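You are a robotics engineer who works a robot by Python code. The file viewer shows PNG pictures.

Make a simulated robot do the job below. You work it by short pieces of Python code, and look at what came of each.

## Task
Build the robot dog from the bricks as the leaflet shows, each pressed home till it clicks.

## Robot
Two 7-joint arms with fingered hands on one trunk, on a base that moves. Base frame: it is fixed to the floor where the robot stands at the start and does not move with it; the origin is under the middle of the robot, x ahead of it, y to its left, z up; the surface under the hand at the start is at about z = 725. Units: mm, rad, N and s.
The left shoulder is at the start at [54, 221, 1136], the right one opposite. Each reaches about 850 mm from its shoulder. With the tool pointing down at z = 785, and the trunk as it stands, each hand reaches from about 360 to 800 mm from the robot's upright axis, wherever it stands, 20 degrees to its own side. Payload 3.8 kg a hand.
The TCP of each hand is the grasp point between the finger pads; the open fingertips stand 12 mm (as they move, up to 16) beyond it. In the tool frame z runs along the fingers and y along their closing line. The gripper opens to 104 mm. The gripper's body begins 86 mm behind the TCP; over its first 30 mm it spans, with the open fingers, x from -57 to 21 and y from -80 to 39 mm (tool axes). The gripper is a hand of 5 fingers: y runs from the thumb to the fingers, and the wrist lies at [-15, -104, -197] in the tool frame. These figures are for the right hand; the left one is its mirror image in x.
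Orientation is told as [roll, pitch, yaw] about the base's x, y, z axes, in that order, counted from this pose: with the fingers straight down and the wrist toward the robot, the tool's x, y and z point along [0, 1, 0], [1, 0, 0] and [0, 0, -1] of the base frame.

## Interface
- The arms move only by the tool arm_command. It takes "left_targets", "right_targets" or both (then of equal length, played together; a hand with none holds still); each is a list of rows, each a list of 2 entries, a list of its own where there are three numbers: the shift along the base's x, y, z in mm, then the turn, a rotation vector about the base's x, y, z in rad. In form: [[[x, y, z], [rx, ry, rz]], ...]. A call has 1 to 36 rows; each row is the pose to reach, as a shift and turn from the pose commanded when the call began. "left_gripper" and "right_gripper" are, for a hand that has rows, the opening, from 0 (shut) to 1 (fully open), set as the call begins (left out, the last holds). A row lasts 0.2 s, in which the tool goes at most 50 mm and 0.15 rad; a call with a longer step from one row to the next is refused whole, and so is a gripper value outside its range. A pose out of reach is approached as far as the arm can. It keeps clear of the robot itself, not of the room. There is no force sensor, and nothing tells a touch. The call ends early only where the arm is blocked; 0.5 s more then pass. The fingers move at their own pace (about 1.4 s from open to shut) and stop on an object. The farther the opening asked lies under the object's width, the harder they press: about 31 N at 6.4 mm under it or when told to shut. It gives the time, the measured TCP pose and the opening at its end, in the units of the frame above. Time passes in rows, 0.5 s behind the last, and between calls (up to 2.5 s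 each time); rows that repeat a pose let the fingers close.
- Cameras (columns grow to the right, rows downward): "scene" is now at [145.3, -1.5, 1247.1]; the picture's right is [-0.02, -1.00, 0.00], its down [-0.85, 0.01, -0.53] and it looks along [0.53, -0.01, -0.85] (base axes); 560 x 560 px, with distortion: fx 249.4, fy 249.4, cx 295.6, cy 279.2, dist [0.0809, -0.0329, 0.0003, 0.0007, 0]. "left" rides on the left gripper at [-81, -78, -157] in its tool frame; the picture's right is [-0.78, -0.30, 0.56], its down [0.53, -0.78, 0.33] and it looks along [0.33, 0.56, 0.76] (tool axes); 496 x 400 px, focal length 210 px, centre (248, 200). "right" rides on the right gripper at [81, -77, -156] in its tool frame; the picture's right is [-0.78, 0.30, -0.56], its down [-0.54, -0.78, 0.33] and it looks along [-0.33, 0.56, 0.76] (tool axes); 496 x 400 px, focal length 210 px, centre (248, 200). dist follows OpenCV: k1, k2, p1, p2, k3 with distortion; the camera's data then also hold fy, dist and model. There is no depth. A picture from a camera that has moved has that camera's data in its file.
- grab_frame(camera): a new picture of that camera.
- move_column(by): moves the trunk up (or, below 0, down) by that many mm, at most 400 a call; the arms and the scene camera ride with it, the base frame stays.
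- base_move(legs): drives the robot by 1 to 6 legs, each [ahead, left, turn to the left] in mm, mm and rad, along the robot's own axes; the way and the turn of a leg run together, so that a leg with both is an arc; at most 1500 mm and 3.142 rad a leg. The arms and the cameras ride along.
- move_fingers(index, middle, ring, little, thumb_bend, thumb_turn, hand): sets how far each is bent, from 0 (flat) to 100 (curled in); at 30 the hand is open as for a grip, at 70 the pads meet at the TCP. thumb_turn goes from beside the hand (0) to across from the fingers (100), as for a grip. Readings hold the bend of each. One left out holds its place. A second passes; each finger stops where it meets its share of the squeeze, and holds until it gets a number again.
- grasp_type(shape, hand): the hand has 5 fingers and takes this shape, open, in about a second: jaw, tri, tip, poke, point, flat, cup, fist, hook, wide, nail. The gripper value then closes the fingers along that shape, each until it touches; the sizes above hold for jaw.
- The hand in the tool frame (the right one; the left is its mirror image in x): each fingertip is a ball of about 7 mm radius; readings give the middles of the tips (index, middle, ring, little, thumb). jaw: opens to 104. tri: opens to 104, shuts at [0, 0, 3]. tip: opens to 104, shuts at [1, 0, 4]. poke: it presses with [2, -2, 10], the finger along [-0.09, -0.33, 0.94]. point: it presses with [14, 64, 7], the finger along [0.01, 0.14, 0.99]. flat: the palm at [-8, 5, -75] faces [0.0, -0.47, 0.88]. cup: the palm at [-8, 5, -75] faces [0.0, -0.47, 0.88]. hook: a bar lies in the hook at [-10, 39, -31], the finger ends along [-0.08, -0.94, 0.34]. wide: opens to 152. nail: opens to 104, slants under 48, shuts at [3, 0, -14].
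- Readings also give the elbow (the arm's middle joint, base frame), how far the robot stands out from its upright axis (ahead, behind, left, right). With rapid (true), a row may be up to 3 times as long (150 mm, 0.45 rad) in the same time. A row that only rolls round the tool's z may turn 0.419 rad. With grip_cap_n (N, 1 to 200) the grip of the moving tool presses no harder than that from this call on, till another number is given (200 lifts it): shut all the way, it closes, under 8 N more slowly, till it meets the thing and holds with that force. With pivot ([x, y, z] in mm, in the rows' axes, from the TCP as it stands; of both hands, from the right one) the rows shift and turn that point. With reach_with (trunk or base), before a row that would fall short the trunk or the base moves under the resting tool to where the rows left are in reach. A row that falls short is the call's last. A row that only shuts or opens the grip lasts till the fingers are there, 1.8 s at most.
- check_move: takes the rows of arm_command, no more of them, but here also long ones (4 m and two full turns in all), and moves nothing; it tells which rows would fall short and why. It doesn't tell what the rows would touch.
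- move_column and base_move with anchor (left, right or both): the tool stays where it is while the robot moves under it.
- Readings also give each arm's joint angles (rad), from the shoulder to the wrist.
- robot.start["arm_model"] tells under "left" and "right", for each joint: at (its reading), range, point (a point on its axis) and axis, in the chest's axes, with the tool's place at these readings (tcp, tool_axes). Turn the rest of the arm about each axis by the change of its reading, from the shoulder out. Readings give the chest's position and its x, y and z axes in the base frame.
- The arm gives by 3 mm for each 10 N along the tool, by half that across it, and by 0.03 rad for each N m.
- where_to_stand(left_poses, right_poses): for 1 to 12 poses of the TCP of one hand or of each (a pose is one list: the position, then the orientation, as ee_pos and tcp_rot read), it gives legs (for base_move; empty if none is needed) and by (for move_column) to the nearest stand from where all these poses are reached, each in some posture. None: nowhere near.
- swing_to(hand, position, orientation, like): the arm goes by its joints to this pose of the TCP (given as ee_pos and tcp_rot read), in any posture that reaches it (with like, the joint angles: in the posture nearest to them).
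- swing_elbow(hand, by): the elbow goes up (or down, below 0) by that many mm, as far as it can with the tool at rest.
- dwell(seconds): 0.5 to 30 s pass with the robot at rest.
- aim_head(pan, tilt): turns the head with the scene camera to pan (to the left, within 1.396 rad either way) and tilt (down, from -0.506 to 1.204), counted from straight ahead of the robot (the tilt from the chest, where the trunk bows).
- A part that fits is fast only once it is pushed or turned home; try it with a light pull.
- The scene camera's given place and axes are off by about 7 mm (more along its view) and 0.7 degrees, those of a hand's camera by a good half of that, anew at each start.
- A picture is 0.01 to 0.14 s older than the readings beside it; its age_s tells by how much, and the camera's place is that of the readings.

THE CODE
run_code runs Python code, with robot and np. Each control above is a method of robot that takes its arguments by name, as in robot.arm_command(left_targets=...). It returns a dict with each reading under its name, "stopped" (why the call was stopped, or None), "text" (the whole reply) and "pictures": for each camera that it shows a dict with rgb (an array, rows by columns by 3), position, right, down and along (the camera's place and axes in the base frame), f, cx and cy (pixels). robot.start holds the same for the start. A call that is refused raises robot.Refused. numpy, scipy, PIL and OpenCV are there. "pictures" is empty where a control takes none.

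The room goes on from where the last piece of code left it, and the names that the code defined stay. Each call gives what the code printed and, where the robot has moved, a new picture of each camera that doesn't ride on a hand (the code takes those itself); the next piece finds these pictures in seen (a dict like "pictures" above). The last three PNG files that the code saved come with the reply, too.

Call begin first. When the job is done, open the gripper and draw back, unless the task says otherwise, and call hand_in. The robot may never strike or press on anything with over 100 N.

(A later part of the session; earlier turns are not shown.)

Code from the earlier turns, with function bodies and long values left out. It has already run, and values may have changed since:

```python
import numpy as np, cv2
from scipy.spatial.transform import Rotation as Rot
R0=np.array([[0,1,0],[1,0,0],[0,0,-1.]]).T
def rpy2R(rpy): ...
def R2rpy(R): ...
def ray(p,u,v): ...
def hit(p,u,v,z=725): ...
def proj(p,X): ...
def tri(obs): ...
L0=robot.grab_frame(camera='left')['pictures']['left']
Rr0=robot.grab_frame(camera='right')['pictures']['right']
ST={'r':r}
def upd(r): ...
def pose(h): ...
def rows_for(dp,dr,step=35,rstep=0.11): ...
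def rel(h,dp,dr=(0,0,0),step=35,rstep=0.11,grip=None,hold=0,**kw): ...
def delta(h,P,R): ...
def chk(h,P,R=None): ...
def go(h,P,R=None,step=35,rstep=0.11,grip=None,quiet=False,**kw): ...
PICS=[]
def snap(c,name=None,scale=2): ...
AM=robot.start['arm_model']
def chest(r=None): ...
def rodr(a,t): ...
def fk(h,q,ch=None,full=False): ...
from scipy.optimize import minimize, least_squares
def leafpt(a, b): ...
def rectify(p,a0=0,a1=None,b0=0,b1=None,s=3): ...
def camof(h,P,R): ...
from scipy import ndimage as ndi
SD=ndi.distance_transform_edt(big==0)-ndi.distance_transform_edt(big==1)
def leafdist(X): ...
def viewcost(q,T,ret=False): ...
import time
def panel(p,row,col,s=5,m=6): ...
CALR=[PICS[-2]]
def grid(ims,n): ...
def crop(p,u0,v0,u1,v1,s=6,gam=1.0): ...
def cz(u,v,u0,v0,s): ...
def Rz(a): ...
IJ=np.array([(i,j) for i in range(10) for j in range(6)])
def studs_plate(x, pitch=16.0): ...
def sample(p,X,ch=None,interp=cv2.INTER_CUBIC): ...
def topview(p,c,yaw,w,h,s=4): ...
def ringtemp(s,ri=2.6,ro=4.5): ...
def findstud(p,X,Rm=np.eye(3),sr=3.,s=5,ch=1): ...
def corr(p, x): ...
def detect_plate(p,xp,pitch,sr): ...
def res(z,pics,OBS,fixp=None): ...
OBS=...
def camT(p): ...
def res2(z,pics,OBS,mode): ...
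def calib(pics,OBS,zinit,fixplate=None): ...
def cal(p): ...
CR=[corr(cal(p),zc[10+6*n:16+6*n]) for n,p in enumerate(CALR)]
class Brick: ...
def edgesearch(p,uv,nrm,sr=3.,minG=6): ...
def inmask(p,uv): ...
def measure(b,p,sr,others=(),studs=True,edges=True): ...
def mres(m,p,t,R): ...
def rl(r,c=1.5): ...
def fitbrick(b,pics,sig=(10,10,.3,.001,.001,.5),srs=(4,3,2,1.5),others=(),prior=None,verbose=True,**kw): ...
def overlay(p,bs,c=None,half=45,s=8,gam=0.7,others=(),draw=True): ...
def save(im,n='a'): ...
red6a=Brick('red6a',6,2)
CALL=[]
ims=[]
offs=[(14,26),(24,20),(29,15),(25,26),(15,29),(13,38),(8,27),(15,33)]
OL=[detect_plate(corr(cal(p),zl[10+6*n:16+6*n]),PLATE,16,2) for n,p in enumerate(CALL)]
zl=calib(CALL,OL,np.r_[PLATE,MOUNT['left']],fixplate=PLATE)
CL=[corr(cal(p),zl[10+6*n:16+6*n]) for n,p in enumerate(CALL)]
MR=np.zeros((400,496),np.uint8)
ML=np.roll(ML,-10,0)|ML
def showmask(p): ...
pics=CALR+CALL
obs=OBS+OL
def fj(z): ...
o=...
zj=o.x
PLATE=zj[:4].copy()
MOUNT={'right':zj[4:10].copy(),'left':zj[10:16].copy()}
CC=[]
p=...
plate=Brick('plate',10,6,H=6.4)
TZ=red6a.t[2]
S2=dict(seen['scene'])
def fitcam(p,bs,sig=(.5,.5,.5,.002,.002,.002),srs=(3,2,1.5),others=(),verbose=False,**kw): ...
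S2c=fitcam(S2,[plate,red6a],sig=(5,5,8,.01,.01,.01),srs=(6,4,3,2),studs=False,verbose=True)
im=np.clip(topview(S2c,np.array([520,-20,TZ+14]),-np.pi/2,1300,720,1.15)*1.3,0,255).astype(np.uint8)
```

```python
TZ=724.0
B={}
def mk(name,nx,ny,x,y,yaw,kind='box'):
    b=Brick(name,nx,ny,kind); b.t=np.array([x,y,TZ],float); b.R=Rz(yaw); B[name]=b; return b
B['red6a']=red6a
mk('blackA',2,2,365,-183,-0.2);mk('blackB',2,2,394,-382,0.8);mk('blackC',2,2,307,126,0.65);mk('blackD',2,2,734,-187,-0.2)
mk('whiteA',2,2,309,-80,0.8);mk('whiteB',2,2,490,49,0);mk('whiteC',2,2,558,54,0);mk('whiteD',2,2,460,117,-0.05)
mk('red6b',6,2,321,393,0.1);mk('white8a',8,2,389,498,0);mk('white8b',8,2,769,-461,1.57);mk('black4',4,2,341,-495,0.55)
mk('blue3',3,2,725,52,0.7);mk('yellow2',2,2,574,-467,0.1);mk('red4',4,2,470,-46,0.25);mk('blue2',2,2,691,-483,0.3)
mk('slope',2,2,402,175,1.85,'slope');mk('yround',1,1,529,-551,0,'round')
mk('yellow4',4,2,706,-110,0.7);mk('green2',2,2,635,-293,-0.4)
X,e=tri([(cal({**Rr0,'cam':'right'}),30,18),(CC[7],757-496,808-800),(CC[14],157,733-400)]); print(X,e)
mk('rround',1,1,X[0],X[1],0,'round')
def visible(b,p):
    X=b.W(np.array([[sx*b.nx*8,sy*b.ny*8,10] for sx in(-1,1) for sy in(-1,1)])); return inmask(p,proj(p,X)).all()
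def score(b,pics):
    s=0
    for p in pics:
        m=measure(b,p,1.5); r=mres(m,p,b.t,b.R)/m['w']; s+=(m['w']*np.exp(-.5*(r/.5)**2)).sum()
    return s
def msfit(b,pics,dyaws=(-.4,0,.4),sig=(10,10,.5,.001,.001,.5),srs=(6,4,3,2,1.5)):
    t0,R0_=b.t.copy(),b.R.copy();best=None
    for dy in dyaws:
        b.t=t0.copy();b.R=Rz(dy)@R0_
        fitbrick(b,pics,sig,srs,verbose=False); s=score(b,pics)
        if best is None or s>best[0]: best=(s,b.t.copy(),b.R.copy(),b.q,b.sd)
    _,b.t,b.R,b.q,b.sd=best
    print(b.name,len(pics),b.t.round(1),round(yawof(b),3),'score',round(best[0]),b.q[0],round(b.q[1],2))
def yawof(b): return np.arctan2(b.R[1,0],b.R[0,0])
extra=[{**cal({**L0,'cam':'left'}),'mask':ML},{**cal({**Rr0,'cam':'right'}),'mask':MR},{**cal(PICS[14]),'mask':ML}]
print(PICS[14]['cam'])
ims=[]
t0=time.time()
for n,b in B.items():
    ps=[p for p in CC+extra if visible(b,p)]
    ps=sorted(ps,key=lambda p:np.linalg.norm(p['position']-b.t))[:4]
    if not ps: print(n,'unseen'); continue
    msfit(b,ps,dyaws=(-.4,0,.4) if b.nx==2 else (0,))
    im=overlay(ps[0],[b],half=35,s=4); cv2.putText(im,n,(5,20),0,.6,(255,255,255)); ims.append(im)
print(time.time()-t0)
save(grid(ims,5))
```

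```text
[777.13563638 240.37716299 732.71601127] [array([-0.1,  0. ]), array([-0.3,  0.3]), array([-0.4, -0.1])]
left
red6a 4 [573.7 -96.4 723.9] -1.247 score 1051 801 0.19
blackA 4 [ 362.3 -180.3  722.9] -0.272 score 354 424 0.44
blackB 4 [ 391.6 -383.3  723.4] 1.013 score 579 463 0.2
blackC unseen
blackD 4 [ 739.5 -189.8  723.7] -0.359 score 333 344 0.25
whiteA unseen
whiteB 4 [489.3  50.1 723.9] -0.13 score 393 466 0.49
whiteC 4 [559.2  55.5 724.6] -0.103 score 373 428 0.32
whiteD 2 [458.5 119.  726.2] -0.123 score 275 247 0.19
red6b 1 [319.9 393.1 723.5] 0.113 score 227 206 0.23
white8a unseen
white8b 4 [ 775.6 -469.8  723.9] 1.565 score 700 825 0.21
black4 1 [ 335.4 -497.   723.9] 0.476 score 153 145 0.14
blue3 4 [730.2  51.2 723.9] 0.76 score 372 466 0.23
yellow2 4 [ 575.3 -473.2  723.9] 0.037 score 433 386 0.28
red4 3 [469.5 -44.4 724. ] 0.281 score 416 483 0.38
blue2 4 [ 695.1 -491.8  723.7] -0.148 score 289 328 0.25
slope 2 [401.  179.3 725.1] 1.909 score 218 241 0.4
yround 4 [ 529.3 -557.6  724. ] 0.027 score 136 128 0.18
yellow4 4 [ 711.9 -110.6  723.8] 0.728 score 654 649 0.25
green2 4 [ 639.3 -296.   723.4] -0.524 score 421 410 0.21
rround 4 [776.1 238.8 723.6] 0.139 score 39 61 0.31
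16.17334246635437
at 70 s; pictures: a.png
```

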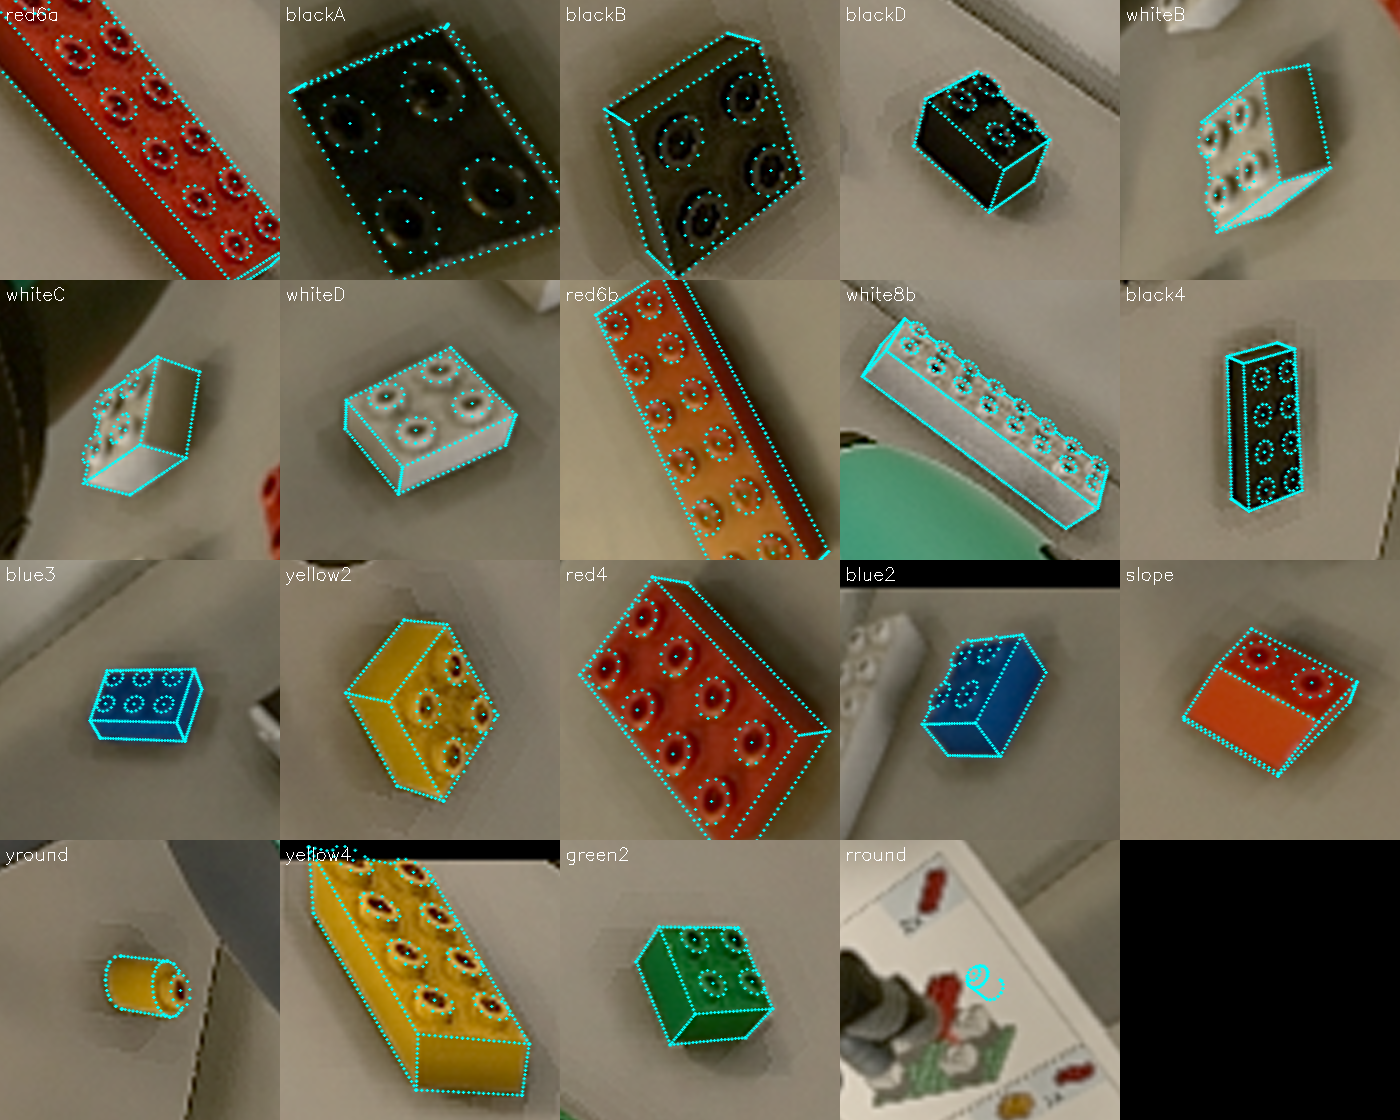

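```python
def look(h,mask=None,settle=True):
    if settle: upd(robot.dwell(seconds=0.5))
    p=cal(snap(h)); p['mask']=(MR if h=='right' else ML) if mask is None else mask; return p
def Ryaw(y): return rpy2R([0,0,y])
def safe_go(h,P,R,**kw):
    t=chk(h,P,R)
    if not t.startswith('every'): raise RuntimeError(t)
    return go(h,P,R,**kw)
b=B['blackA']
safe_go('right',[380,-300,850],Ryaw(-0.1),grip=0.55)
safe_go('right',[b.t[0],b.t[1],TZ+60],Ryaw(yawof(b)))
p=look('right')
fitbrick(b,[p],sig=(5,5,.3,.001,.001,.3))
print(ST['r']['right_fingertips'],ST['r']['right_elbow'])
save(overlay(p,[b],half=80,s=6))
```

```text
right at [381.8, -299.1, 851.0] [-0.003, -0.002, -0.1] err [-1.8 -0.9 -1. ] [0.003 0.002 0.   ] w 55.6
Traceback (most recent call last):
  File "code23", line 12, in <module>
    safe_go('right',[b.t[0],b.t[1],TZ+60],Ryaw(yawof(b)))
    ~~~~~~~^^^^^^^^^^^^^^^^^^^^^^^^^^^^^^^^^^^^^^^^^^^^^^
  File "code23", line 8, in safe_go
    if not t.startswith('every'): raise RuntimeError(t)
                                  ^^^^^^^^^^^^^^^^^^^^^
RuntimeError: right hand would fall short: row 1, 2, 3 (row 1: joint 4 at its end (1 is at the shoulder); short by 22.0 mm and 0.035 rad; another posture of the arm reaches the last pose; with reach_with the robot looks for a place from which the rows are in reach)
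right fingertips at the last pose, as now bent (base frame): [[398.0, -181.0, 779.0], [394.0, -199.0, 779.0], [348.0, -203.0, 838.0], [344.0, -213.0, 845.0], [327.0, -171.0, 780.0]]
at 71 s; pictures: scene
```

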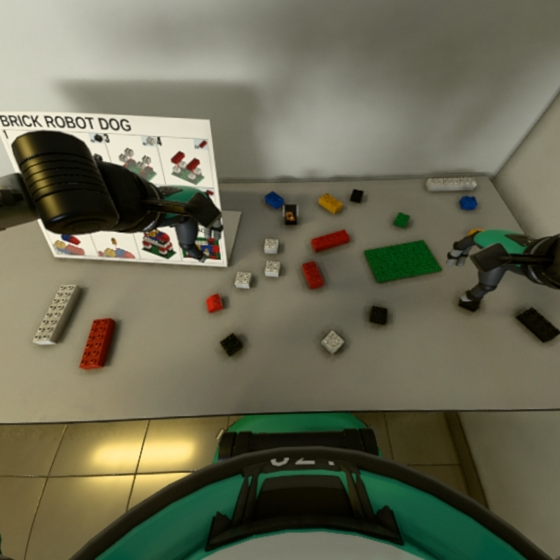

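```python
print(ST['r']['right_joint angles'],ST['r']['right_elbow'],ST['r']['stands out'])
def ik(h,P,R,q0=None,ch=None,margin=0.05,it=60):
    rg=np.array(AM[h]['range']); q=np.array(ST['r'][h+'_joint angles'] if q0 is None else q0,float)
    lo,hi=rg[:,0]+margin,rg[:,1]-margin; q=np.clip(q,lo,hi)
    for _ in range(it):
        p,Rt,pts,ax=fk(h,q,ch,True)
        e=np.r_[(P-p)/200,Rot.from_matrix(R@Rt.T).as_rotvec()]
        if np.linalg.norm(e)<1e-3: break
        J=np.vstack([np.cross(ax,p-pts).T/200,ax.T]); act=np.ones(7)
        for _2 in range(3):
            Ja=J*act; dq=Ja.T@np.linalg.solve(Ja@Ja.T+1e-3*np.eye(6),e)
            bad=((q<=lo+1e-9)&(dq<0))|((q>=hi-1e-9)&(dq>0))
            if not bad.any(): break
            act[bad]=0
        dq*=min(1,0.3/abs(dq).max()); q=np.clip(q+dq,lo,hi)
    return q,np.linalg.norm(e),pts
for q4 in (0.3,1,1.5,2,2.3,2.5):
    q=np.array(ST['r']['right_joint angles']);q[3]=q4; pts=fk('right',q,full=True)[2]; print(q4,np.linalg.norm(pts[5]-pts[1]).round())
c0,C0=chest()
tests=[('blackA',-0.27),('blackA',1.3),('blackB',-0.56),('blackB',1.01),('blackC',0.65),('blackD',-0.36),('whiteA',0.8),('white8b',0),('black4',-1.1),('black4',2.05),('rround',1.2),('yround',0),('blue3',-0.8),('blue3',0.76),('slope',0.34),('red4',1.85)]
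for n,y in tests:
    out=[]
    for dz in (0,60,120,180):
        q,e,pts=ik('right',np.r_[B[n].t[:2],742],Ryaw(y),ch=(c0+[0,0,dz],C0)); out.append(f'{e:.3f} q4={q[3]:.2f} q6={q[5]:.2f}')
    print(n,y,out)
```

```text
[0.611, 1.766, -0.871, 2.506, 0.661, -0.906, 1.307] [54.8, -512.9, 1176.0] [494.0, 316.0, 547.0, 584.0]
0.3 622.0
1 573.0
1.5 495.0
2 386.0
2.3 309.0
2.5 254.0
blackA -0.27 ['0.000 q4=2.38 q6=-1.45', '0.000 q4=2.21 q6=-1.33', '0.000 q4=2.02 q6=-1.21', '0.000 q4=1.80 q6=-1.09']
blackA 1.3 ['0.000 q4=2.10 q6=-0.80', '0.000 q4=1.96 q6=-0.68', '0.000 q4=1.78 q6=-0.54', '0.000 q4=1.56 q6=-0.39']
blackB -0.56 ['0.001 q4=2.21 q6=-1.01', '0.000 q4=2.06 q6=-0.97', '0.000 q4=1.87 q6=-0.91', '0.000 q4=1.66 q6=-0.83']
blackB 1.01 ['0.000 q4=1.77 q6=0.63', '0.001 q4=1.63 q6=0.60', '0.000 q4=1.45 q6=-0.81', '0.000 q4=1.21 q6=-0.68']
blackC 0.65 ['0.000 q4=2.02 q6=-1.38', '0.000 q4=1.88 q6=-1.22', '0.000 q4=1.70 q6=-1.05', '0.000 q4=1.48 q6=-0.88']
blackD -0.36 ['0.000 q4=0.47 q6=-0.89', '0.090 q4=0.38 q6=-0.75', '0.231 q4=0.38 q6=-0.66', '0.383 q4=0.38 q6=-0.59']
whiteA 0.8 ['0.000 q4=2.40 q6=-0.92', '0.000 q4=2.24 q6=-0.79', '0.000 q4=2.04 q6=-0.66', '0.000 q4=1.82 q6=-0.53']
white8b 0 ['0.568 q4=0.08 q6=-0.70', '0.788 q4=0.08 q6=-0.62', '1.063 q4=0.08 q6=-0.55', '1.380 q4=0.38 q6=-0.45']
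black4 -1.1 ['0.000 q4=2.14 q6=-1.06', '0.000 q4=1.99 q6=-1.04', '0.000 q4=1.81 q6=-1.00', '0.000 q4=1.59 q6=-0.93']
black4 2.05 ['0.001 q4=1.26 q6=1.23', '0.186 q4=1.22 q6=1.08', '0.587 q4=1.20 q6=0.88', '0.792 q4=1.28 q6=0.64']
rround 1.2 ['1.282 q4=0.08 q6=-0.78', '1.439 q4=0.08 q6=-0.71', '1.651 q4=0.08 q6=-0.66', '1.894 q4=0.39 q6=-0.56']
yround 0 ['0.001 q4=1.18 q6=-0.62', '0.000 q4=1.00 q6=-0.53', '0.000 q4=0.72 q6=-0.48', '0.139 q4=0.38 q6=-0.53']
blue3 -0.8 ['0.624 q4=0.10 q6=-1.20', '0.684 q4=0.08 q6=-1.13', '0.744 q4=0.08 q6=-1.06', '0.825 q4=0.08 q6=-1.00']
blue3 0.76 ['0.375 q4=0.08 q6=-0.69', '0.583 q4=0.08 q6=-0.61', '0.848 q4=0.39 q6=-0.52', '0.665 q4=0.18 q6=-0.28']
slope 0.34 ['0.000 q4=1.60 q6=-1.42', '0.000 q4=1.45 q6=-1.26', '0.000 q4=1.26 q6=-1.10', '0.000 q4=0.99 q6=-0.91']
red4 1.85 ['0.000 q4=1.44 q6=-1.25', '0.001 q4=1.29 q6=-1.15', '0.000 q4=1.08 q6=-1.06', '0.000 q4=0.75 q6=-1.01']
at 71 s; pictures: none, as the robot has not moved
```

```python
r=upd(robot.move_column(by=60)); print(r['chest position'],r['chest axes'],r['right_ee_pos'],r['left_ee_pos'])
safe_go('right',[420,-260,810],Ryaw(-0.1))
r=upd(robot.swing_elbow(hand='right',by=-100)); print(r['right_elbow'],r['right_joint angles'])
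safe_go('right',[b.t[0],b.t[1],TZ+60],Ryaw(yawof(b)))
p=look('right')
fitbrick(b,[p],sig=(5,5,.3,.001,.001,.3))
print(ST['r']['right_fingertips'],ST['r']['right_elbow'])
save(overlay(p,[b],half=80,s=6))
```

```text
[-4.0, -0.2, 1203.5] [[0.996, 0.0, -0.0889], [0.0, 1.0, 0.0001], [0.0889, -0.0001, 0.996]] [380.2, -299.2, 908.1] [429.8, 151.0, 959.4]
right at [421.2, -259.2, 811.8] [-0.001, 0.003, -0.104] err [-1.2 -0.8 -1.8] [ 0.001 -0.003  0.004] w 55.6
[31.7, -434.5, 996.1] [-0.065, 0.838, -0.251, 2.178, 0.316, -1.192, 0.764]
right at [362.0, -181.2, 784.8] [0.003, -0.002, -0.27] err [ 0.3  0.9 -0.8] [-0.002  0.003 -0.002] w 55.6
blackA [ 361.34 -180.61  722.81] [-0.     0.001 -0.278] sd [0.14 0.18 0.29] [0.001 0.001 0.01 ] n,med 96 0.11
[[9.0, 35.4, 3.5], [-8.9, 35.9, 4.0], [-25.3, -7.6, -54.4], [-35.3, -7.5, -61.7], [0.5, -36.2, 2.5]] [8.0, -380.5, 952.0]
at 77 s; pictures: scene, a.png
```

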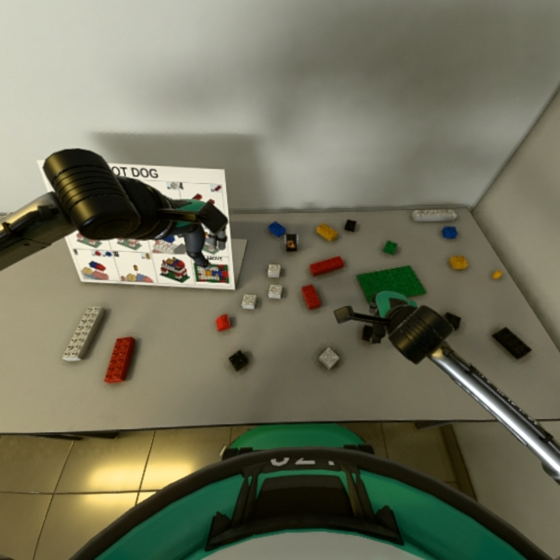

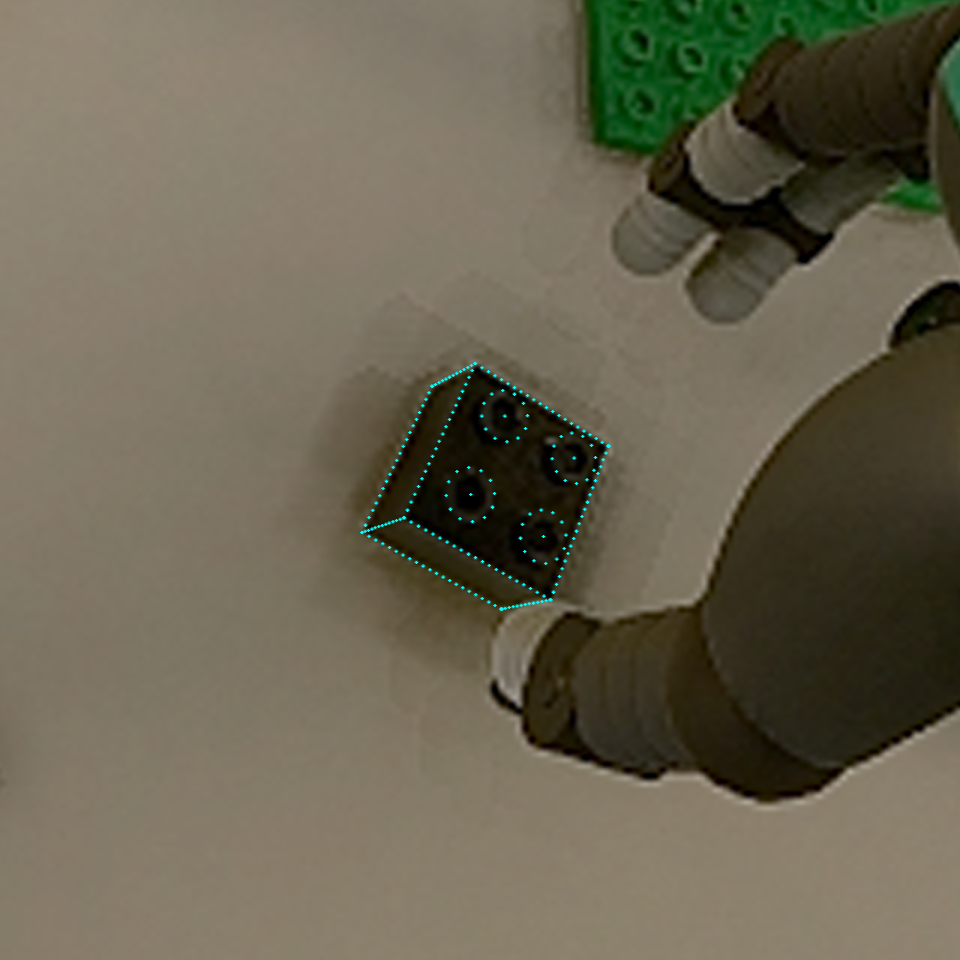

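```python
def toolpose(p):
    # TCP pose implied by a (calibrated) picture pose
    h=p['cam']; t,C=TC[h]; pos,A=camT(p); R=A@C.T; return pos-R@t,R
TC={}
for h in ('left','right'):
    ts=[];Cs=[]
    for p in PICS:
        if p['cam']==h:
            P=np.array(p['st'][h+'_ee_pos']);R=rpy2R(p['st'][h+'_tcp_rot']); pos,A=camT(cal(p)); ts.append(R.T@(pos-P)); Cs.append(R.T@A)
    TC[h]=(np.mean(ts,0),Rot.from_matrix(Cs).mean().as_matrix()); print(h,len(ts),TC[h][0],np.std(ts,0))
def handmask(p,pad=1.5):
    h=p['cam']; P,R=toolpose(p); T=np.array(p['st'][h+'_fingertips']); m=np.zeros((400,496),np.uint8); sx=1 if h=='right' else -1
    def cap(a,b,r0,r1):
        for s in np.linspace(0,1,12):
            X=P+R@(a+(b-a)*s); u,v=proj(p,X); cv2.circle(m,(int(round(u)),int(round(v))),int(round((r0+(r1-r0)*s)*210/((X-p['position'])@p['along'])+pad)),1,-1)
    for k in range(4):
        if T[k][2]>-35:
            a=T[k];b=a+[0,12,-17];c=np.array([a[0],a[1]*.5+32,-42]);d=np.array([a[0],30,-85]); cap(a,b,7,9);cap(b,c,9,10);cap(c,d,10,12)
    a=T[4];b=a+[0,-12,-16];c=np.array([5*sx,a[1]*.5-28,-45]);d=np.array([5*sx,-30,-90]); cap(a,b,8,10);cap(b,c,10,13);cap(c,d,16,24)
    body=np.zeros_like(m); cv2.fillPoly(body,[np.array([(496,240),(420,243),(385,205),(350,180),(312,160),(292,175),(305,230),(322,278),(358,320),(368,400),(496,400)])],1)
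    if h=='left': body=body[:,::-1]; body=body|np.roll(body,-10,0)
    return m|body
def look(h,settle=True):
    if settle: upd(robot.dwell(seconds=0.5))
    p=cal(snap(h)); p['mask']=handmask(p); return p
def ovm(p,bs,**kw):
    q=dict(p); im=p['rgb'].copy(); e=cv2.morphologyEx(p['mask'],cv2.MORPH_GRADIENT,np.ones((2,2),np.uint8)); im[e>0]=(im[e>0]*0.6+np.array([100,0,100])).astype(np.uint8); q['rgb']=im
    return overlay(q,bs,**kw)
def intool(p,b):
    P,R=toolpose(p); t=R.T@(b.t-P); Rr=R.T@b.R; return t,Rr
go('right',[b.t[0],b.t[1],TZ+18],Ryaw(yawof(b)),step=15)
p1=look('right'); fitbrick(b,[p1],sig=(5,5,.5,.003,.003,.3)); print(intool(p1,b)[0])
r=rel('right',[0,0,0],grip=0.0,hold=6); print(r['right_width'],r['right_fingertips'],r['right_ee_pos'])
p2=look('right'); fitbrick(b,[p2],sig=(5,5,1,.05,.05,.3)); print(intool(p2,b)[0])
save(np.hstack([ovm(p1,[b],half=50,s=7),ovm(p2,[b],half=50,s=7)]))
```

```text
left 22 [ -80.69426689  -83.85480328 -159.31664405] [1.09482122 0.82881569 0.87506678]
right 12 [  83.71470633  -81.52482202 -164.63063737] [0.80687587 0.91073506 0.53223621]
right at [360.1, -178.9, 741.8] [-0.005, -0.001, -0.274] err [ 1.2 -1.7  0.2] [ 0.005 -0.    -0.004] w 55.6
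blackA [ 363.48 -181.29  722.64] [-0.001  0.001 -0.269] sd [0.19 0.27 0.45] [0.003 0.003 0.01 ] n,med 79 0.06
[-1.63784122  2.05990639 19.60390342]
21.7 [[9.3, 18.3, 4.3], [-7.8, 19.3, 3.4], [-25.3, -5.8, -64.7], [-35.6, -6.5, -69.5], [0.4, -21.3, 2.5]] [360.3, -179.3, 742.3]
blackA [ 361.92 -181.59  722.42] [-0.036  0.012 -0.256] sd [0.45 0.5  0.92] [0.018 0.018 0.016] n,med 45 0.14
[-2.50739324  0.70712968 20.10877394]
at 81 s; pictures: scene, a.png
```

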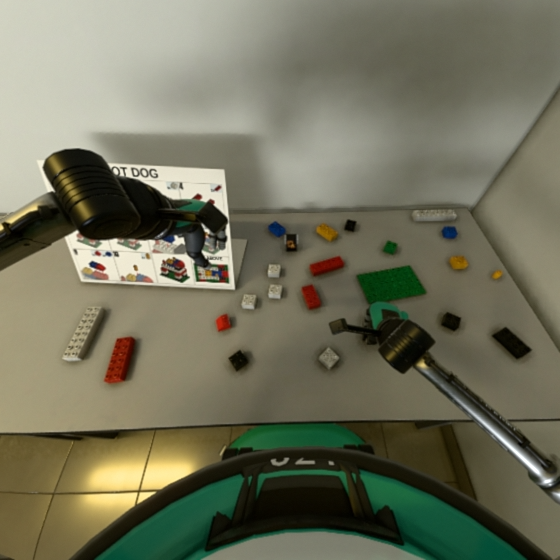

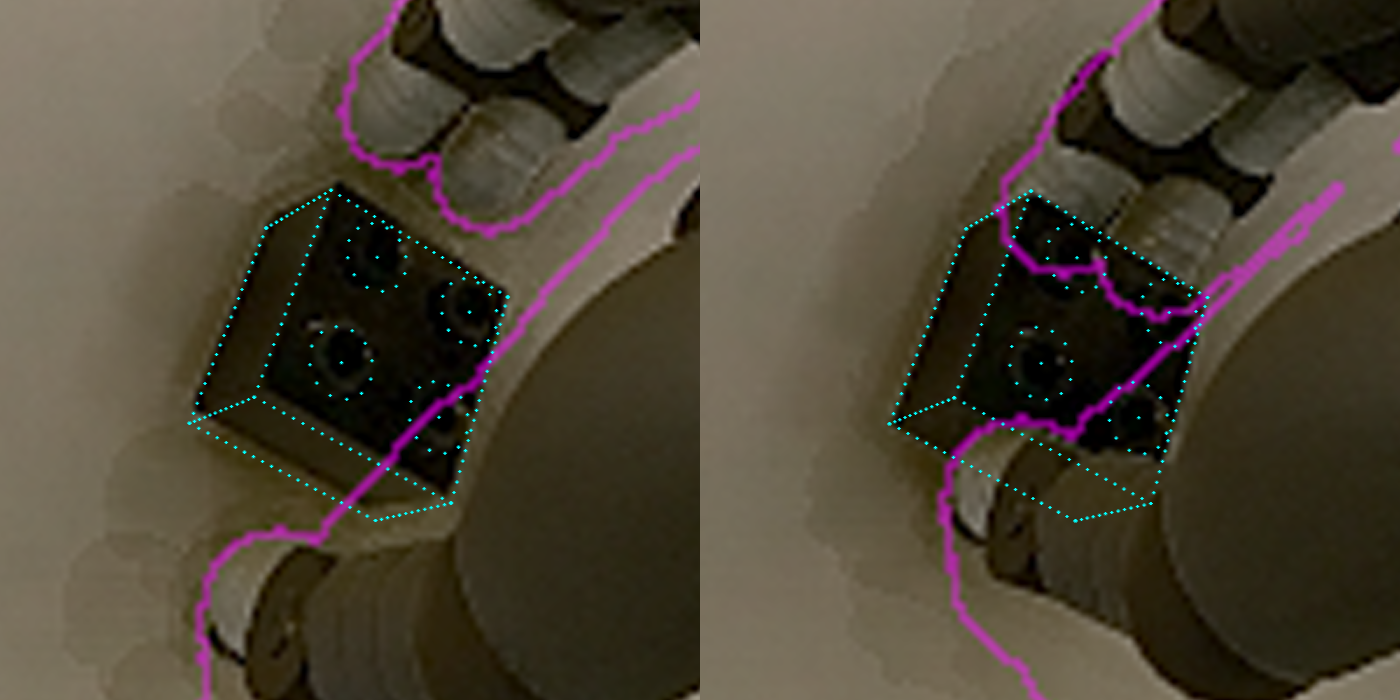

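```python
class HandOcc:
    def __init__(s,p):
        h=p['cam']; P,R=toolpose(p); T=np.array(p['st'][h+'_fingertips']); C=[];rr=[]
        def cap(a,b,r0,r1):
            for u in np.linspace(0,1,6): C.append(P+R@(a+(b-a)*u)); rr.append(r0+(r1-r0)*u)
        for k in range(4):
            if T[k][2]>-35:
                a=T[k];b=a+[0,13,-17];c=np.array([a[0],a[1]*.5+32,-42]);d=np.array([a[0],30,-85]); cap(a,b,5,8);cap(b,c,8,10);cap(c,d,10,12)
        a=T[4];b=a+[0,-12,-16]; cap(a,b,7.5,9)
        s.C=np.array(C);s.r=np.array(rr)
    def occl(s,X,cam,**kw):
        D=cam-X; D=D/np.linalg.norm(D,axis=1,keepdims=True); d=s.C[None]-X[:,None]
        t=np.maximum((d*D[:,None]).sum(2),0); return (np.linalg.norm(d-t[...,None]*D[:,None],axis=2)<s.r).any(1)
def handmask(p,pad=1.0):
    h=p['cam']; P,R=toolpose(p); T=np.array(p['st'][h+'_fingertips']); m=np.zeros((400,496),np.uint8); sx=1 if h=='right' else -1
    def cap(a,b,r0,r1):
        for s in np.linspace(0,1,12):
            X=P+R@(a+(b-a)*s); u,v=proj(p,X); cv2.circle(m,(int(round(u)),int(round(v))),int(round((r0+(r1-r0)*s)*210/((X-p['position'])@p['along'])+pad)),1,-1)
    a=T[4];b=a+[0,-12,-16];c=np.array([0,a[1]*.5-30,-45]);d=np.array([0,a[1]*.2-30,-85]); cap(a,b,7.5,9);cap(b,c,9,11);cap(c+(d-c)*.25,d,17,19)
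    body=np.zeros_like(m); cv2.fillPoly(body,[np.array([(496,240),(420,243),(385,205),(350,180),(312,160),(292,175),(305,230),(322,278),(358,320),(368,400),(496,400)])],1)
    if h=='left': body=body[:,::-1]; body=body|np.roll(body,-10,0)
    return m|body
def look(h,settle=True):
    if settle: upd(robot.dwell(seconds=0.5))
    p=cal(snap(h)); p['mask']=handmask(p); p['hand']=HandOcc(p); return p
_measure=measure
def measure(b,p,sr,others=(),**kw):
    return _measure(b,p,sr,list(others)+([p['hand']] if 'hand' in p else []),**kw)
def showM(im,p,m,c,half,s):
    u0,v0=int(c[0]-half),int(c[1]-half)
    for (u,v),w in zip(m['uv'],m['w']): cv2.circle(im,(int((u-u0+.5)*s-.5),int((v-v0+.5)*s-.5)),2,(255,255,0) if w>0.8 else (255,120,0),-1)
    return im
HB=intool(p2,b)
def settool(b,p,HB):
    P,R=toolpose(p); b.t=P+R@HB[0]; b.R=R@HB[1]
def fmt(HB):
    Rr=R0@HB[1]  # brick axes in 'yaw 0' hand frame
    return 't',HB[0].round(2).tolist(),'rpy',Rot.from_matrix(Rr).as_euler('xyz').round(3).tolist()
rel('right',[0,0,60],step=12)
p3=look('right'); settool(b,p3,HB); fitbrick(b,[p3],sig=(3,3,1,.05,.05,.1)); print(fmt(intool(p3,b)), ST['r']['right_width'],ST['r']['right_fingertips'])
c=proj(p3,b.t+[0,0,10])
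save(np.hstack([overlay(p3,[b],c=c,half=40,s=9,draw=False,gam=.5),showM(ovm(p3,[b],c=c,half=40,s=9,gam=.5),p3,b.M[0],c,40,9)]))
```

```text
blackA [ 360.35 -181.95  781.49] [-0.045  0.003 -0.247] sd [0.37 0.43 0.69] [0.01  0.014 0.011] n,med 68 0.05
('t', [-2.67, 0.87, 20.24], 'rpy', [-0.04, 0.005, 0.03]) 21.7 [[8.0, 19.4, 3.5], [-7.8, 19.3, 3.4], [-24.6, -4.4, -65.4], [-36.5, -5.3, -70.7], [0.4, -21.3, 2.5]]
at 83 s; pictures: scene, a.png
```

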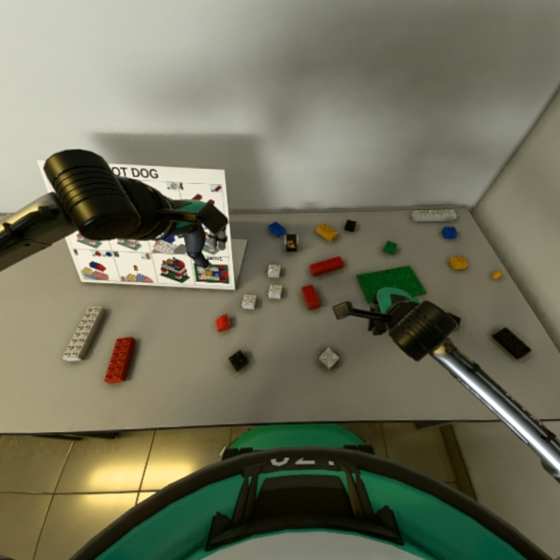

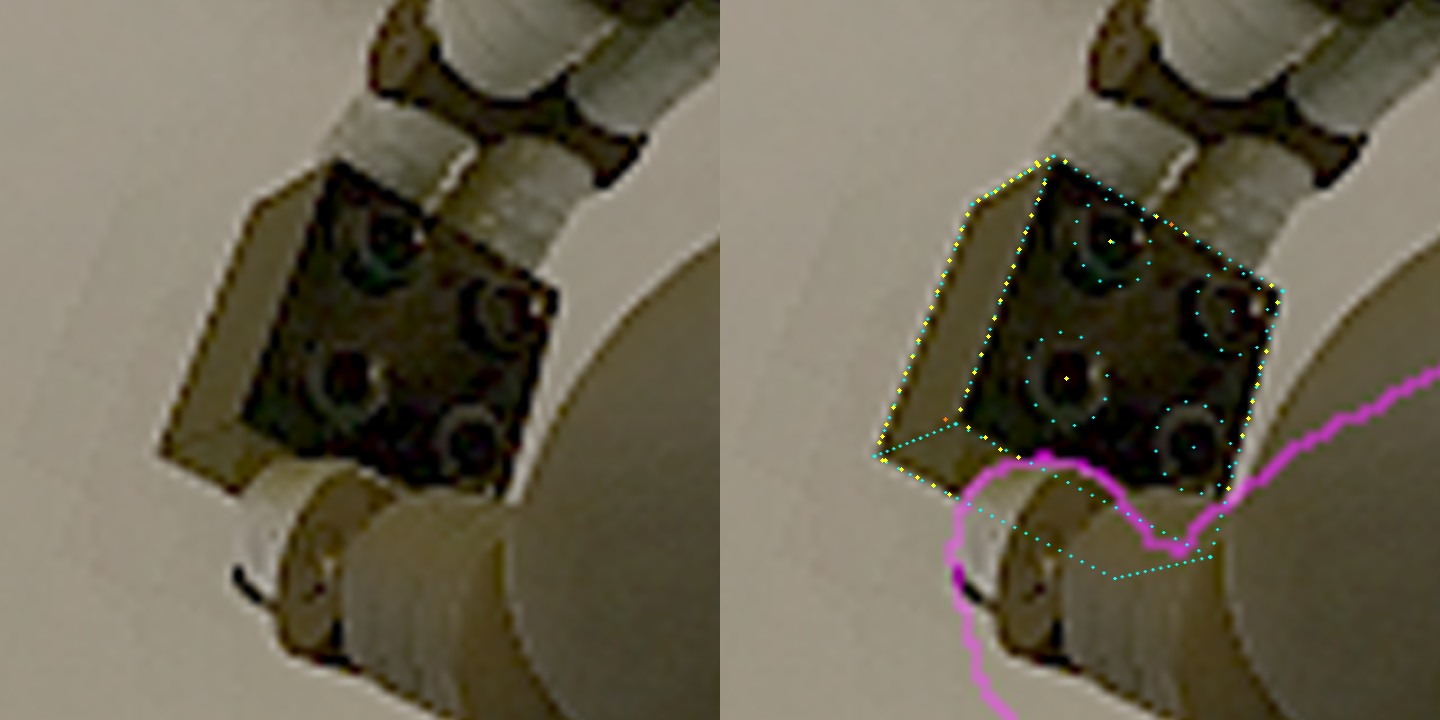

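```python
def slot(i0,j0,ni,nj,layer):
    L=np.array([(i0+(ni-1)/2-4.5)*16,(j0+(nj-1)/2-2.5)*16,plate.H+19.2*layer]); return plate.W(L)
def hand_spheres(h,P,R,pts=None,fist=False):
    sx=1 if h=='right' else -1
    if fist: L=[(-15*sx,0,-45,45),(-15*sx,-5,-90,48)]
    else: L=[(0,25,0,20),(0,-25,0,15),(-10*sx,35,-40,30),(0,-35,-45,28),(-20*sx,0,-60,35),(-15*sx,-5,-95,48)]
    L+=[(-15*sx,-45,-140,50),(-15*sx,-104,-197,58),(84*sx,-84,-168,35),(45*sx,-85,-170,22)]
    L=np.array(L,float); S=np.c_[P+L[:,:3]@R.T,L[:,3]]
    if pts is not None:
        S=np.vstack([S]+[np.r_[pts[5]+(pts[4]-pts[5])*u,40] for u in(.3,.6,.9)]+[np.r_[pts[3],70],np.r_[(pts[3]+pts[2])/2,60]])
    return S
def camof(h,P,R):
    t,C=TC[h]; A=R@C
    return {'position':P+R@t,'right':A[:,0],'down':A[:,1],'along':A[:,2],'f':209.8,'cx':247.5,'cy':199.5}
def obscost(q,T,OS,want,ret=False):
    P,R,pts,_=fk('left',q,full=True); c=camof('left',P,R)
    uv=proj(c,T)
    if (uv<-5000).any(): return 1e3
    sd=ndi.map_coordinates(SD,[np.clip(uv[:,1]+400,0,1199),np.clip(uv[:,0]+400,0,1295)],order=1)
    S=hand_spheres('left',P,R,pts,True)
    cl=(np.linalg.norm(S[:,None,:3]-OS[None,:,:3],axis=2)-S[:,None,3]-OS[None,:,3]).min(1)
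    lf=leafdist(S[:,:3])-S[:,3]; tb=np.where(S[:,0]+S[:,3]>170,S[:,2]-S[:,3]-725,100); wall=810-S[:,0]-S[:,3]
    body=np.maximum(S[:-1,0]-S[:-1,3]-150,S[:-1,1]-S[:-1,3]-170)
    d=c['position']-T[0]; dist=np.linalg.norm(d)
    pen=(np.maximum(0,10-sd)**2).sum()*0.002+sum((np.maximum(0,m-v)**2).sum()*0.01 for m,v in((30,cl),(40,lf),(45,tb),(30,wall),(0,body)))
    if ret: return dict(P=P.round(),rpy=R2rpy(R).round(2),dist=dist.round(),az=np.degrees(np.arctan2(d[1],d[0])).round(),el=np.degrees(np.arcsin(d[2]/dist)).round(),cl=cl.min().round(),tb=tb.min().round(),sd=sd.min().round(),uv=uv[0].round(),q=q.round(2))
    return pen+np.log(dist)*1.5+4*(1-d@want/dist)+0.02*((q-qref)**2).sum()
qref=np.array(ST['r']['left_joint angles']); print(qref)
def wantdir(az,el): az,el=np.radians([az,el]); return np.array([np.cos(az)*np.cos(el),np.sin(az)*np.cos(el),np.sin(el)])
OS=np.vstack([hand_spheres('right',slot(i,j,2,2,l)+[0,0,20+dz],Ryaw(0.19)) for i in(1,7) for j in(0,4) for l,dz in((0,0),(1,40))]+[np.r_[640,3,750,45],np.r_[plate.t+[0,0,0],90]])
T=np.array([slot(4,2,2,2,1)]+[slot(i,j,1,1,l) for i in(0,9) for j in(0,5) for l in(0,2.5)])
rgl=np.array(AM['left']['range'])
for az in (70,100,190):
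    sols=[]
    for s in range(8):
        qs=np.clip(np.array([0.6,0.3,-0.6,1.5,0,-0.8,0])+np.random.randn(7)*0.5,rgl[:,0]+.2,rgl[:,1]-.2)
        o=minimize(obscost,qs,args=(T,OS,wantdir(az,20)),method='SLSQP',bounds=[(a_+.15,b_-.15) for a_,b_ in rgl],options={'maxiter':80}); sols.append((o.fun,o.x))
    sols.sort(key=lambda s:s[0])
    for f_,q in sols[:3]: print(az,round(f_,2),{k:np.array(v).tolist() for k,v in obscost(q,T,OS,wantdir(az,20),True).items()})
```

```text
[ 0.817  1.038 -0.838  2.335  0.761 -1.395  0.887]
70 8.94 {'P': [634.0, -145.0, 882.0], 'rpy': [1.65, 0.58, -2.17], 'dist': 331.0, 'az': 78.0, 'el': 18.0, 'cl': 30.0, 'tb': 87.0, 'sd': 10.0, 'uv': [191.0, 83.0], 'q': [1.17, 0.18, -1.58, 0.94, -0.2, 0.35, -0.78]}
70 9.03 {'P': [631.0, -166.0, 868.0], 'rpy': [0.88, -0.43, -1.98], 'dist': 282.0, 'az': 90.0, 'el': 25.0, 'cl': 30.0, 'tb': 111.0, 'sd': 10.0, 'uv': [379.0, 96.0], 'q': [0.93, -0.23, -0.34, 0.53, 1.54, -0.9, -2.42]}
Traceback (most recent call last):
  File "code28", line 40, in <module>
    for f_,q in sols[:3]: print(az,round(f_,2),{k:np.array(v).tolist() for k,v in obscost(q,T,OS,wantdir(az,20),True).items()})
                                                                                  ^^^^^^^^^^^^^^^^^^^^^^^^^^^^^^^^^^^^^^^^^
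AttributeError: 'float' object has no attribute 'items'
at 83 s; pictures: none, as the robot has not moved
```

```python
for az in (100,125,180):
    sols=[]
    for s in range(10):
        q1,e,_=ik('left',np.array([480,-80,850.])+np.random.randn(3)*50,rpy2R(np.array([0,0,-0.9])+np.random.randn(3)*0.4),margin=.3)
        o=minimize(obscost,q1,args=(T,OS,wantdir(az,20)),method='SLSQP',bounds=[(a_+.25,b_-.25) for a_,b_ in rgl],options={'maxiter':80})
        if o.fun<50: sols.append((o.fun,o.x))
    sols.sort(key=lambda s:s[0])
    for f_,q in sols[:4]: print(az,round(f_,2),{k:np.array(v).tolist() for k,v in obscost(q,T,OS,wantdir(az,20),True).items()})
```

```text
100 8.33 {'P': [608.0, -143.0, 776.0], 'rpy': [0.37, -0.58, -1.18], 'dist': 227.0, 'az': 111.0, 'el': 20.0, 'cl': 30.0, 'tb': 45.0, 'sd': 10.0, 'uv': [373.0, 96.0], 'q': [0.93, 0.07, -1.34, 0.85, 0.2, 0.08, 0.36]}
100 8.33 {'P': [607.0, -142.0, 775.0], 'rpy': [0.34, -0.55, -1.14], 'dist': 228.0, 'az': 111.0, 'el': 22.0, 'cl': 30.0, 'tb': 46.0, 'sd': 9.0, 'uv': [374.0, 98.0], 'q': [0.96, 0.08, -1.39, 0.87, 0.26, 0.04, 0.38]}
100 8.34 {'P': [606.0, -142.0, 775.0], 'rpy': [0.35, -0.57, -1.15], 'dist': 228.0, 'az': 112.0, 'el': 21.0, 'cl': 30.0, 'tb': 45.0, 'sd': 10.0, 'uv': [374.0, 98.0], 'q': [0.93, 0.08, -1.34, 0.87, 0.21, 0.05, 0.37]}
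100 8.34 {'P': [617.0, -146.0, 781.0], 'rpy': [0.51, -0.61, -1.34], 'dist': 229.0, 'az': 107.0, 'el': 16.0, 'cl': 30.0, 'tb': 49.0, 'sd': 10.0, 'uv': [367.0, 85.0], 'q': [1.03, 0.04, -1.57, 0.73, 0.61, 0.27, 0.05]}
125 8.19 {'P': [588.0, -140.0, 781.0], 'rpy': [0.29, -0.66, -0.88], 'dist': 213.0, 'az': 124.0, 'el': 23.0, 'cl': 30.0, 'tb': 48.0, 'sd': 9.0, 'uv': [395.0, 119.0], 'q': [0.73, 0.1, -1.18, 1.08, -0.9, -0.25, 1.38]}
125 8.22 {'P': [588.0, -142.0, 783.0], 'rpy': [0.39, -0.82, -0.96], 'dist': 207.0, 'az': 125.0, 'el': 14.0, 'cl': 30.0, 'tb': 45.0, 'sd': 10.0, 'uv': [399.0, 121.0], 'q': [0.74, 0.09, -1.28, 0.97, 1.42, 0.39, -0.93]}
125 8.23 {'P': [582.0, -137.0, 777.0], 'rpy': [0.31, -0.58, -0.94], 'dist': 222.0, 'az': 123.0, 'el': 23.0, 'cl': 30.0, 'tb': 46.0, 'sd': 9.0, 'uv': [375.0, 112.0], 'q': [0.85, 0.15, -1.35, 1.11, -0.61, -0.28, 1.24]}
125 8.25 {'P': [593.0, -139.0, 777.0], 'rpy': [0.37, -0.61, -1.07], 'dist': 223.0, 'az': 118.0, 'el': 20.0, 'cl': 30.0, 'tb': 46.0, 'sd': 10.0, 'uv': [374.0, 104.0], 'q': [0.72, 0.08, -1.07, 1.01, -0.26, -0.05, 0.57]}
180 8.91 {'P': [408.0, -90.0, 778.0], 'rpy': [0.03, -0.62, -0.05], 'dist': 304.0, 'az': 159.0, 'el': 21.0, 'cl': 29.0, 'tb': 45.0, 'sd': 10.0, 'uv': [384.0, 117.0], 'q': [0.64, 0.2, -1.63, 1.64, -0.73, -1.48, 1.67]}
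180 8.93 {'P': [377.0, -88.0, 773.0], 'rpy': [-0.04, -0.36, 0.1], 'dist': 313.0, 'az': 160.0, 'el': 28.0, 'cl': 29.0, 'tb': 45.0, 'sd': 8.0, 'uv': [382.0, 90.0], 'q': [0.56, 0.18, -1.5, 1.74, -0.53, -1.56, 1.59]}
180 9.01 {'P': [358.0, -96.0, 773.0], 'rpy': [-0.11, -0.24, 0.15], 'dist': 323.0, 'az': 161.0, 'el': 31.0, 'cl': 30.0, 'tb': 45.0, 'sd': 17.0, 'uv': [370.0, 86.0], 'q': [1.05, 0.13, -1.9, 1.79, 0.04, -1.66, 2.06]}
180 9.02 {'P': [408.0, -84.0, 773.0], 'rpy': [-0.04, -0.35, -0.01], 'dist': 300.0, 'az': 155.0, 'el': 29.0, 'cl': 30.0, 'tb': 45.0, 'sd': 10.0, 'uv': [380.0, 95.0], 'q': [1.32, 0.07, -2.14, 1.74, 0.14, -1.51, 2.16]}
at 83 s; pictures: none, as the robot has not moved
```

```python
upd(robot.grasp_type(shape='fist',hand='left'))
OBSP=(np.array([600,-132,792.]),rpy2R([0.35,-0.57,-1.14]))
HB=intool(p3,b); HB=(HB[0]*(1-0.0)+ (TC['right'][0]-HB[0])/np.linalg.norm(TC['right'][0]-HB[0])*1.5,HB[1]); print(fmt(HB))
def toolfor(HB,t,Rb):
    R=Rb@HB[1].T; return t-R@HB[0],R
tgt=slot(7,4,2,2,0); Rt=plate.R@Rz(np.pi/2)
P,R=toolfor(HB,tgt+[0,0,50],Rt); print(P,R2rpy(R))
safe_go('right',P,R)
safe_go('left',[500,0,900],rpy2R([0.15,-0.3,-0.7]))
safe_go('left',OBSP[0]+[0,0,50],OBSP[1])
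safe_go('left',*OBSP)
P,R=toolfor(HB,tgt+[0,0,14],Rt); safe_go('right',P,R,step=12)
pr=look('right'); pl=look('left',False)
print(ST['r']['left_elbow'],ST['r']['left_joint angles'])
save(cv2.resize(np.hstack([pl['rgb'],pr['rgb']]),None,fx=1.7,fy=1.7,interpolation=cv2.INTER_CUBIC)*1.3)
```

```text
('t', [-2.08, 0.31, 18.98], 'rpy', [-0.04, 0.005, 0.03])
[ 549.89276654 -307.40818241  799.57824568] [ 0.03993297 -0.00382626  0.15875115]
right at [548.7, -307.9, 800.1] [0.044, -0.003, 0.159] err [ 1.2  0.5 -0.5] [-0.004 -0.001 -0.   ] w 21.7
left at [498.3, -0.2, 900.6] [0.154, -0.295, -0.699] err [ 1.7  0.2 -0.6] [-0.006 -0.001 -0.002] w 96.3
left at [602.1, -132.8, 841.7] [0.341, -0.568, -1.138] err [-2.1  0.8  0.3] [ 0.001 -0.008  0.003] w 96.3
left at [598.1, -132.3, 791.8] [0.35, -0.574, -1.144] err [1.9 0.3 0.2] [0.004 0.002 0.004] w 96.3
right at [551.8, -307.0, 762.4] [0.043, -0.004, 0.156] err [-1.9 -0.4  1.2] [-0.003 -0.     0.003] w 21.5
[255.6, 242.8, 1003.8] [0.901, 0.169, -1.304, 1.042, 0.298, -0.038, 0.264]
at 93 s; pictures: scene, a.png
```

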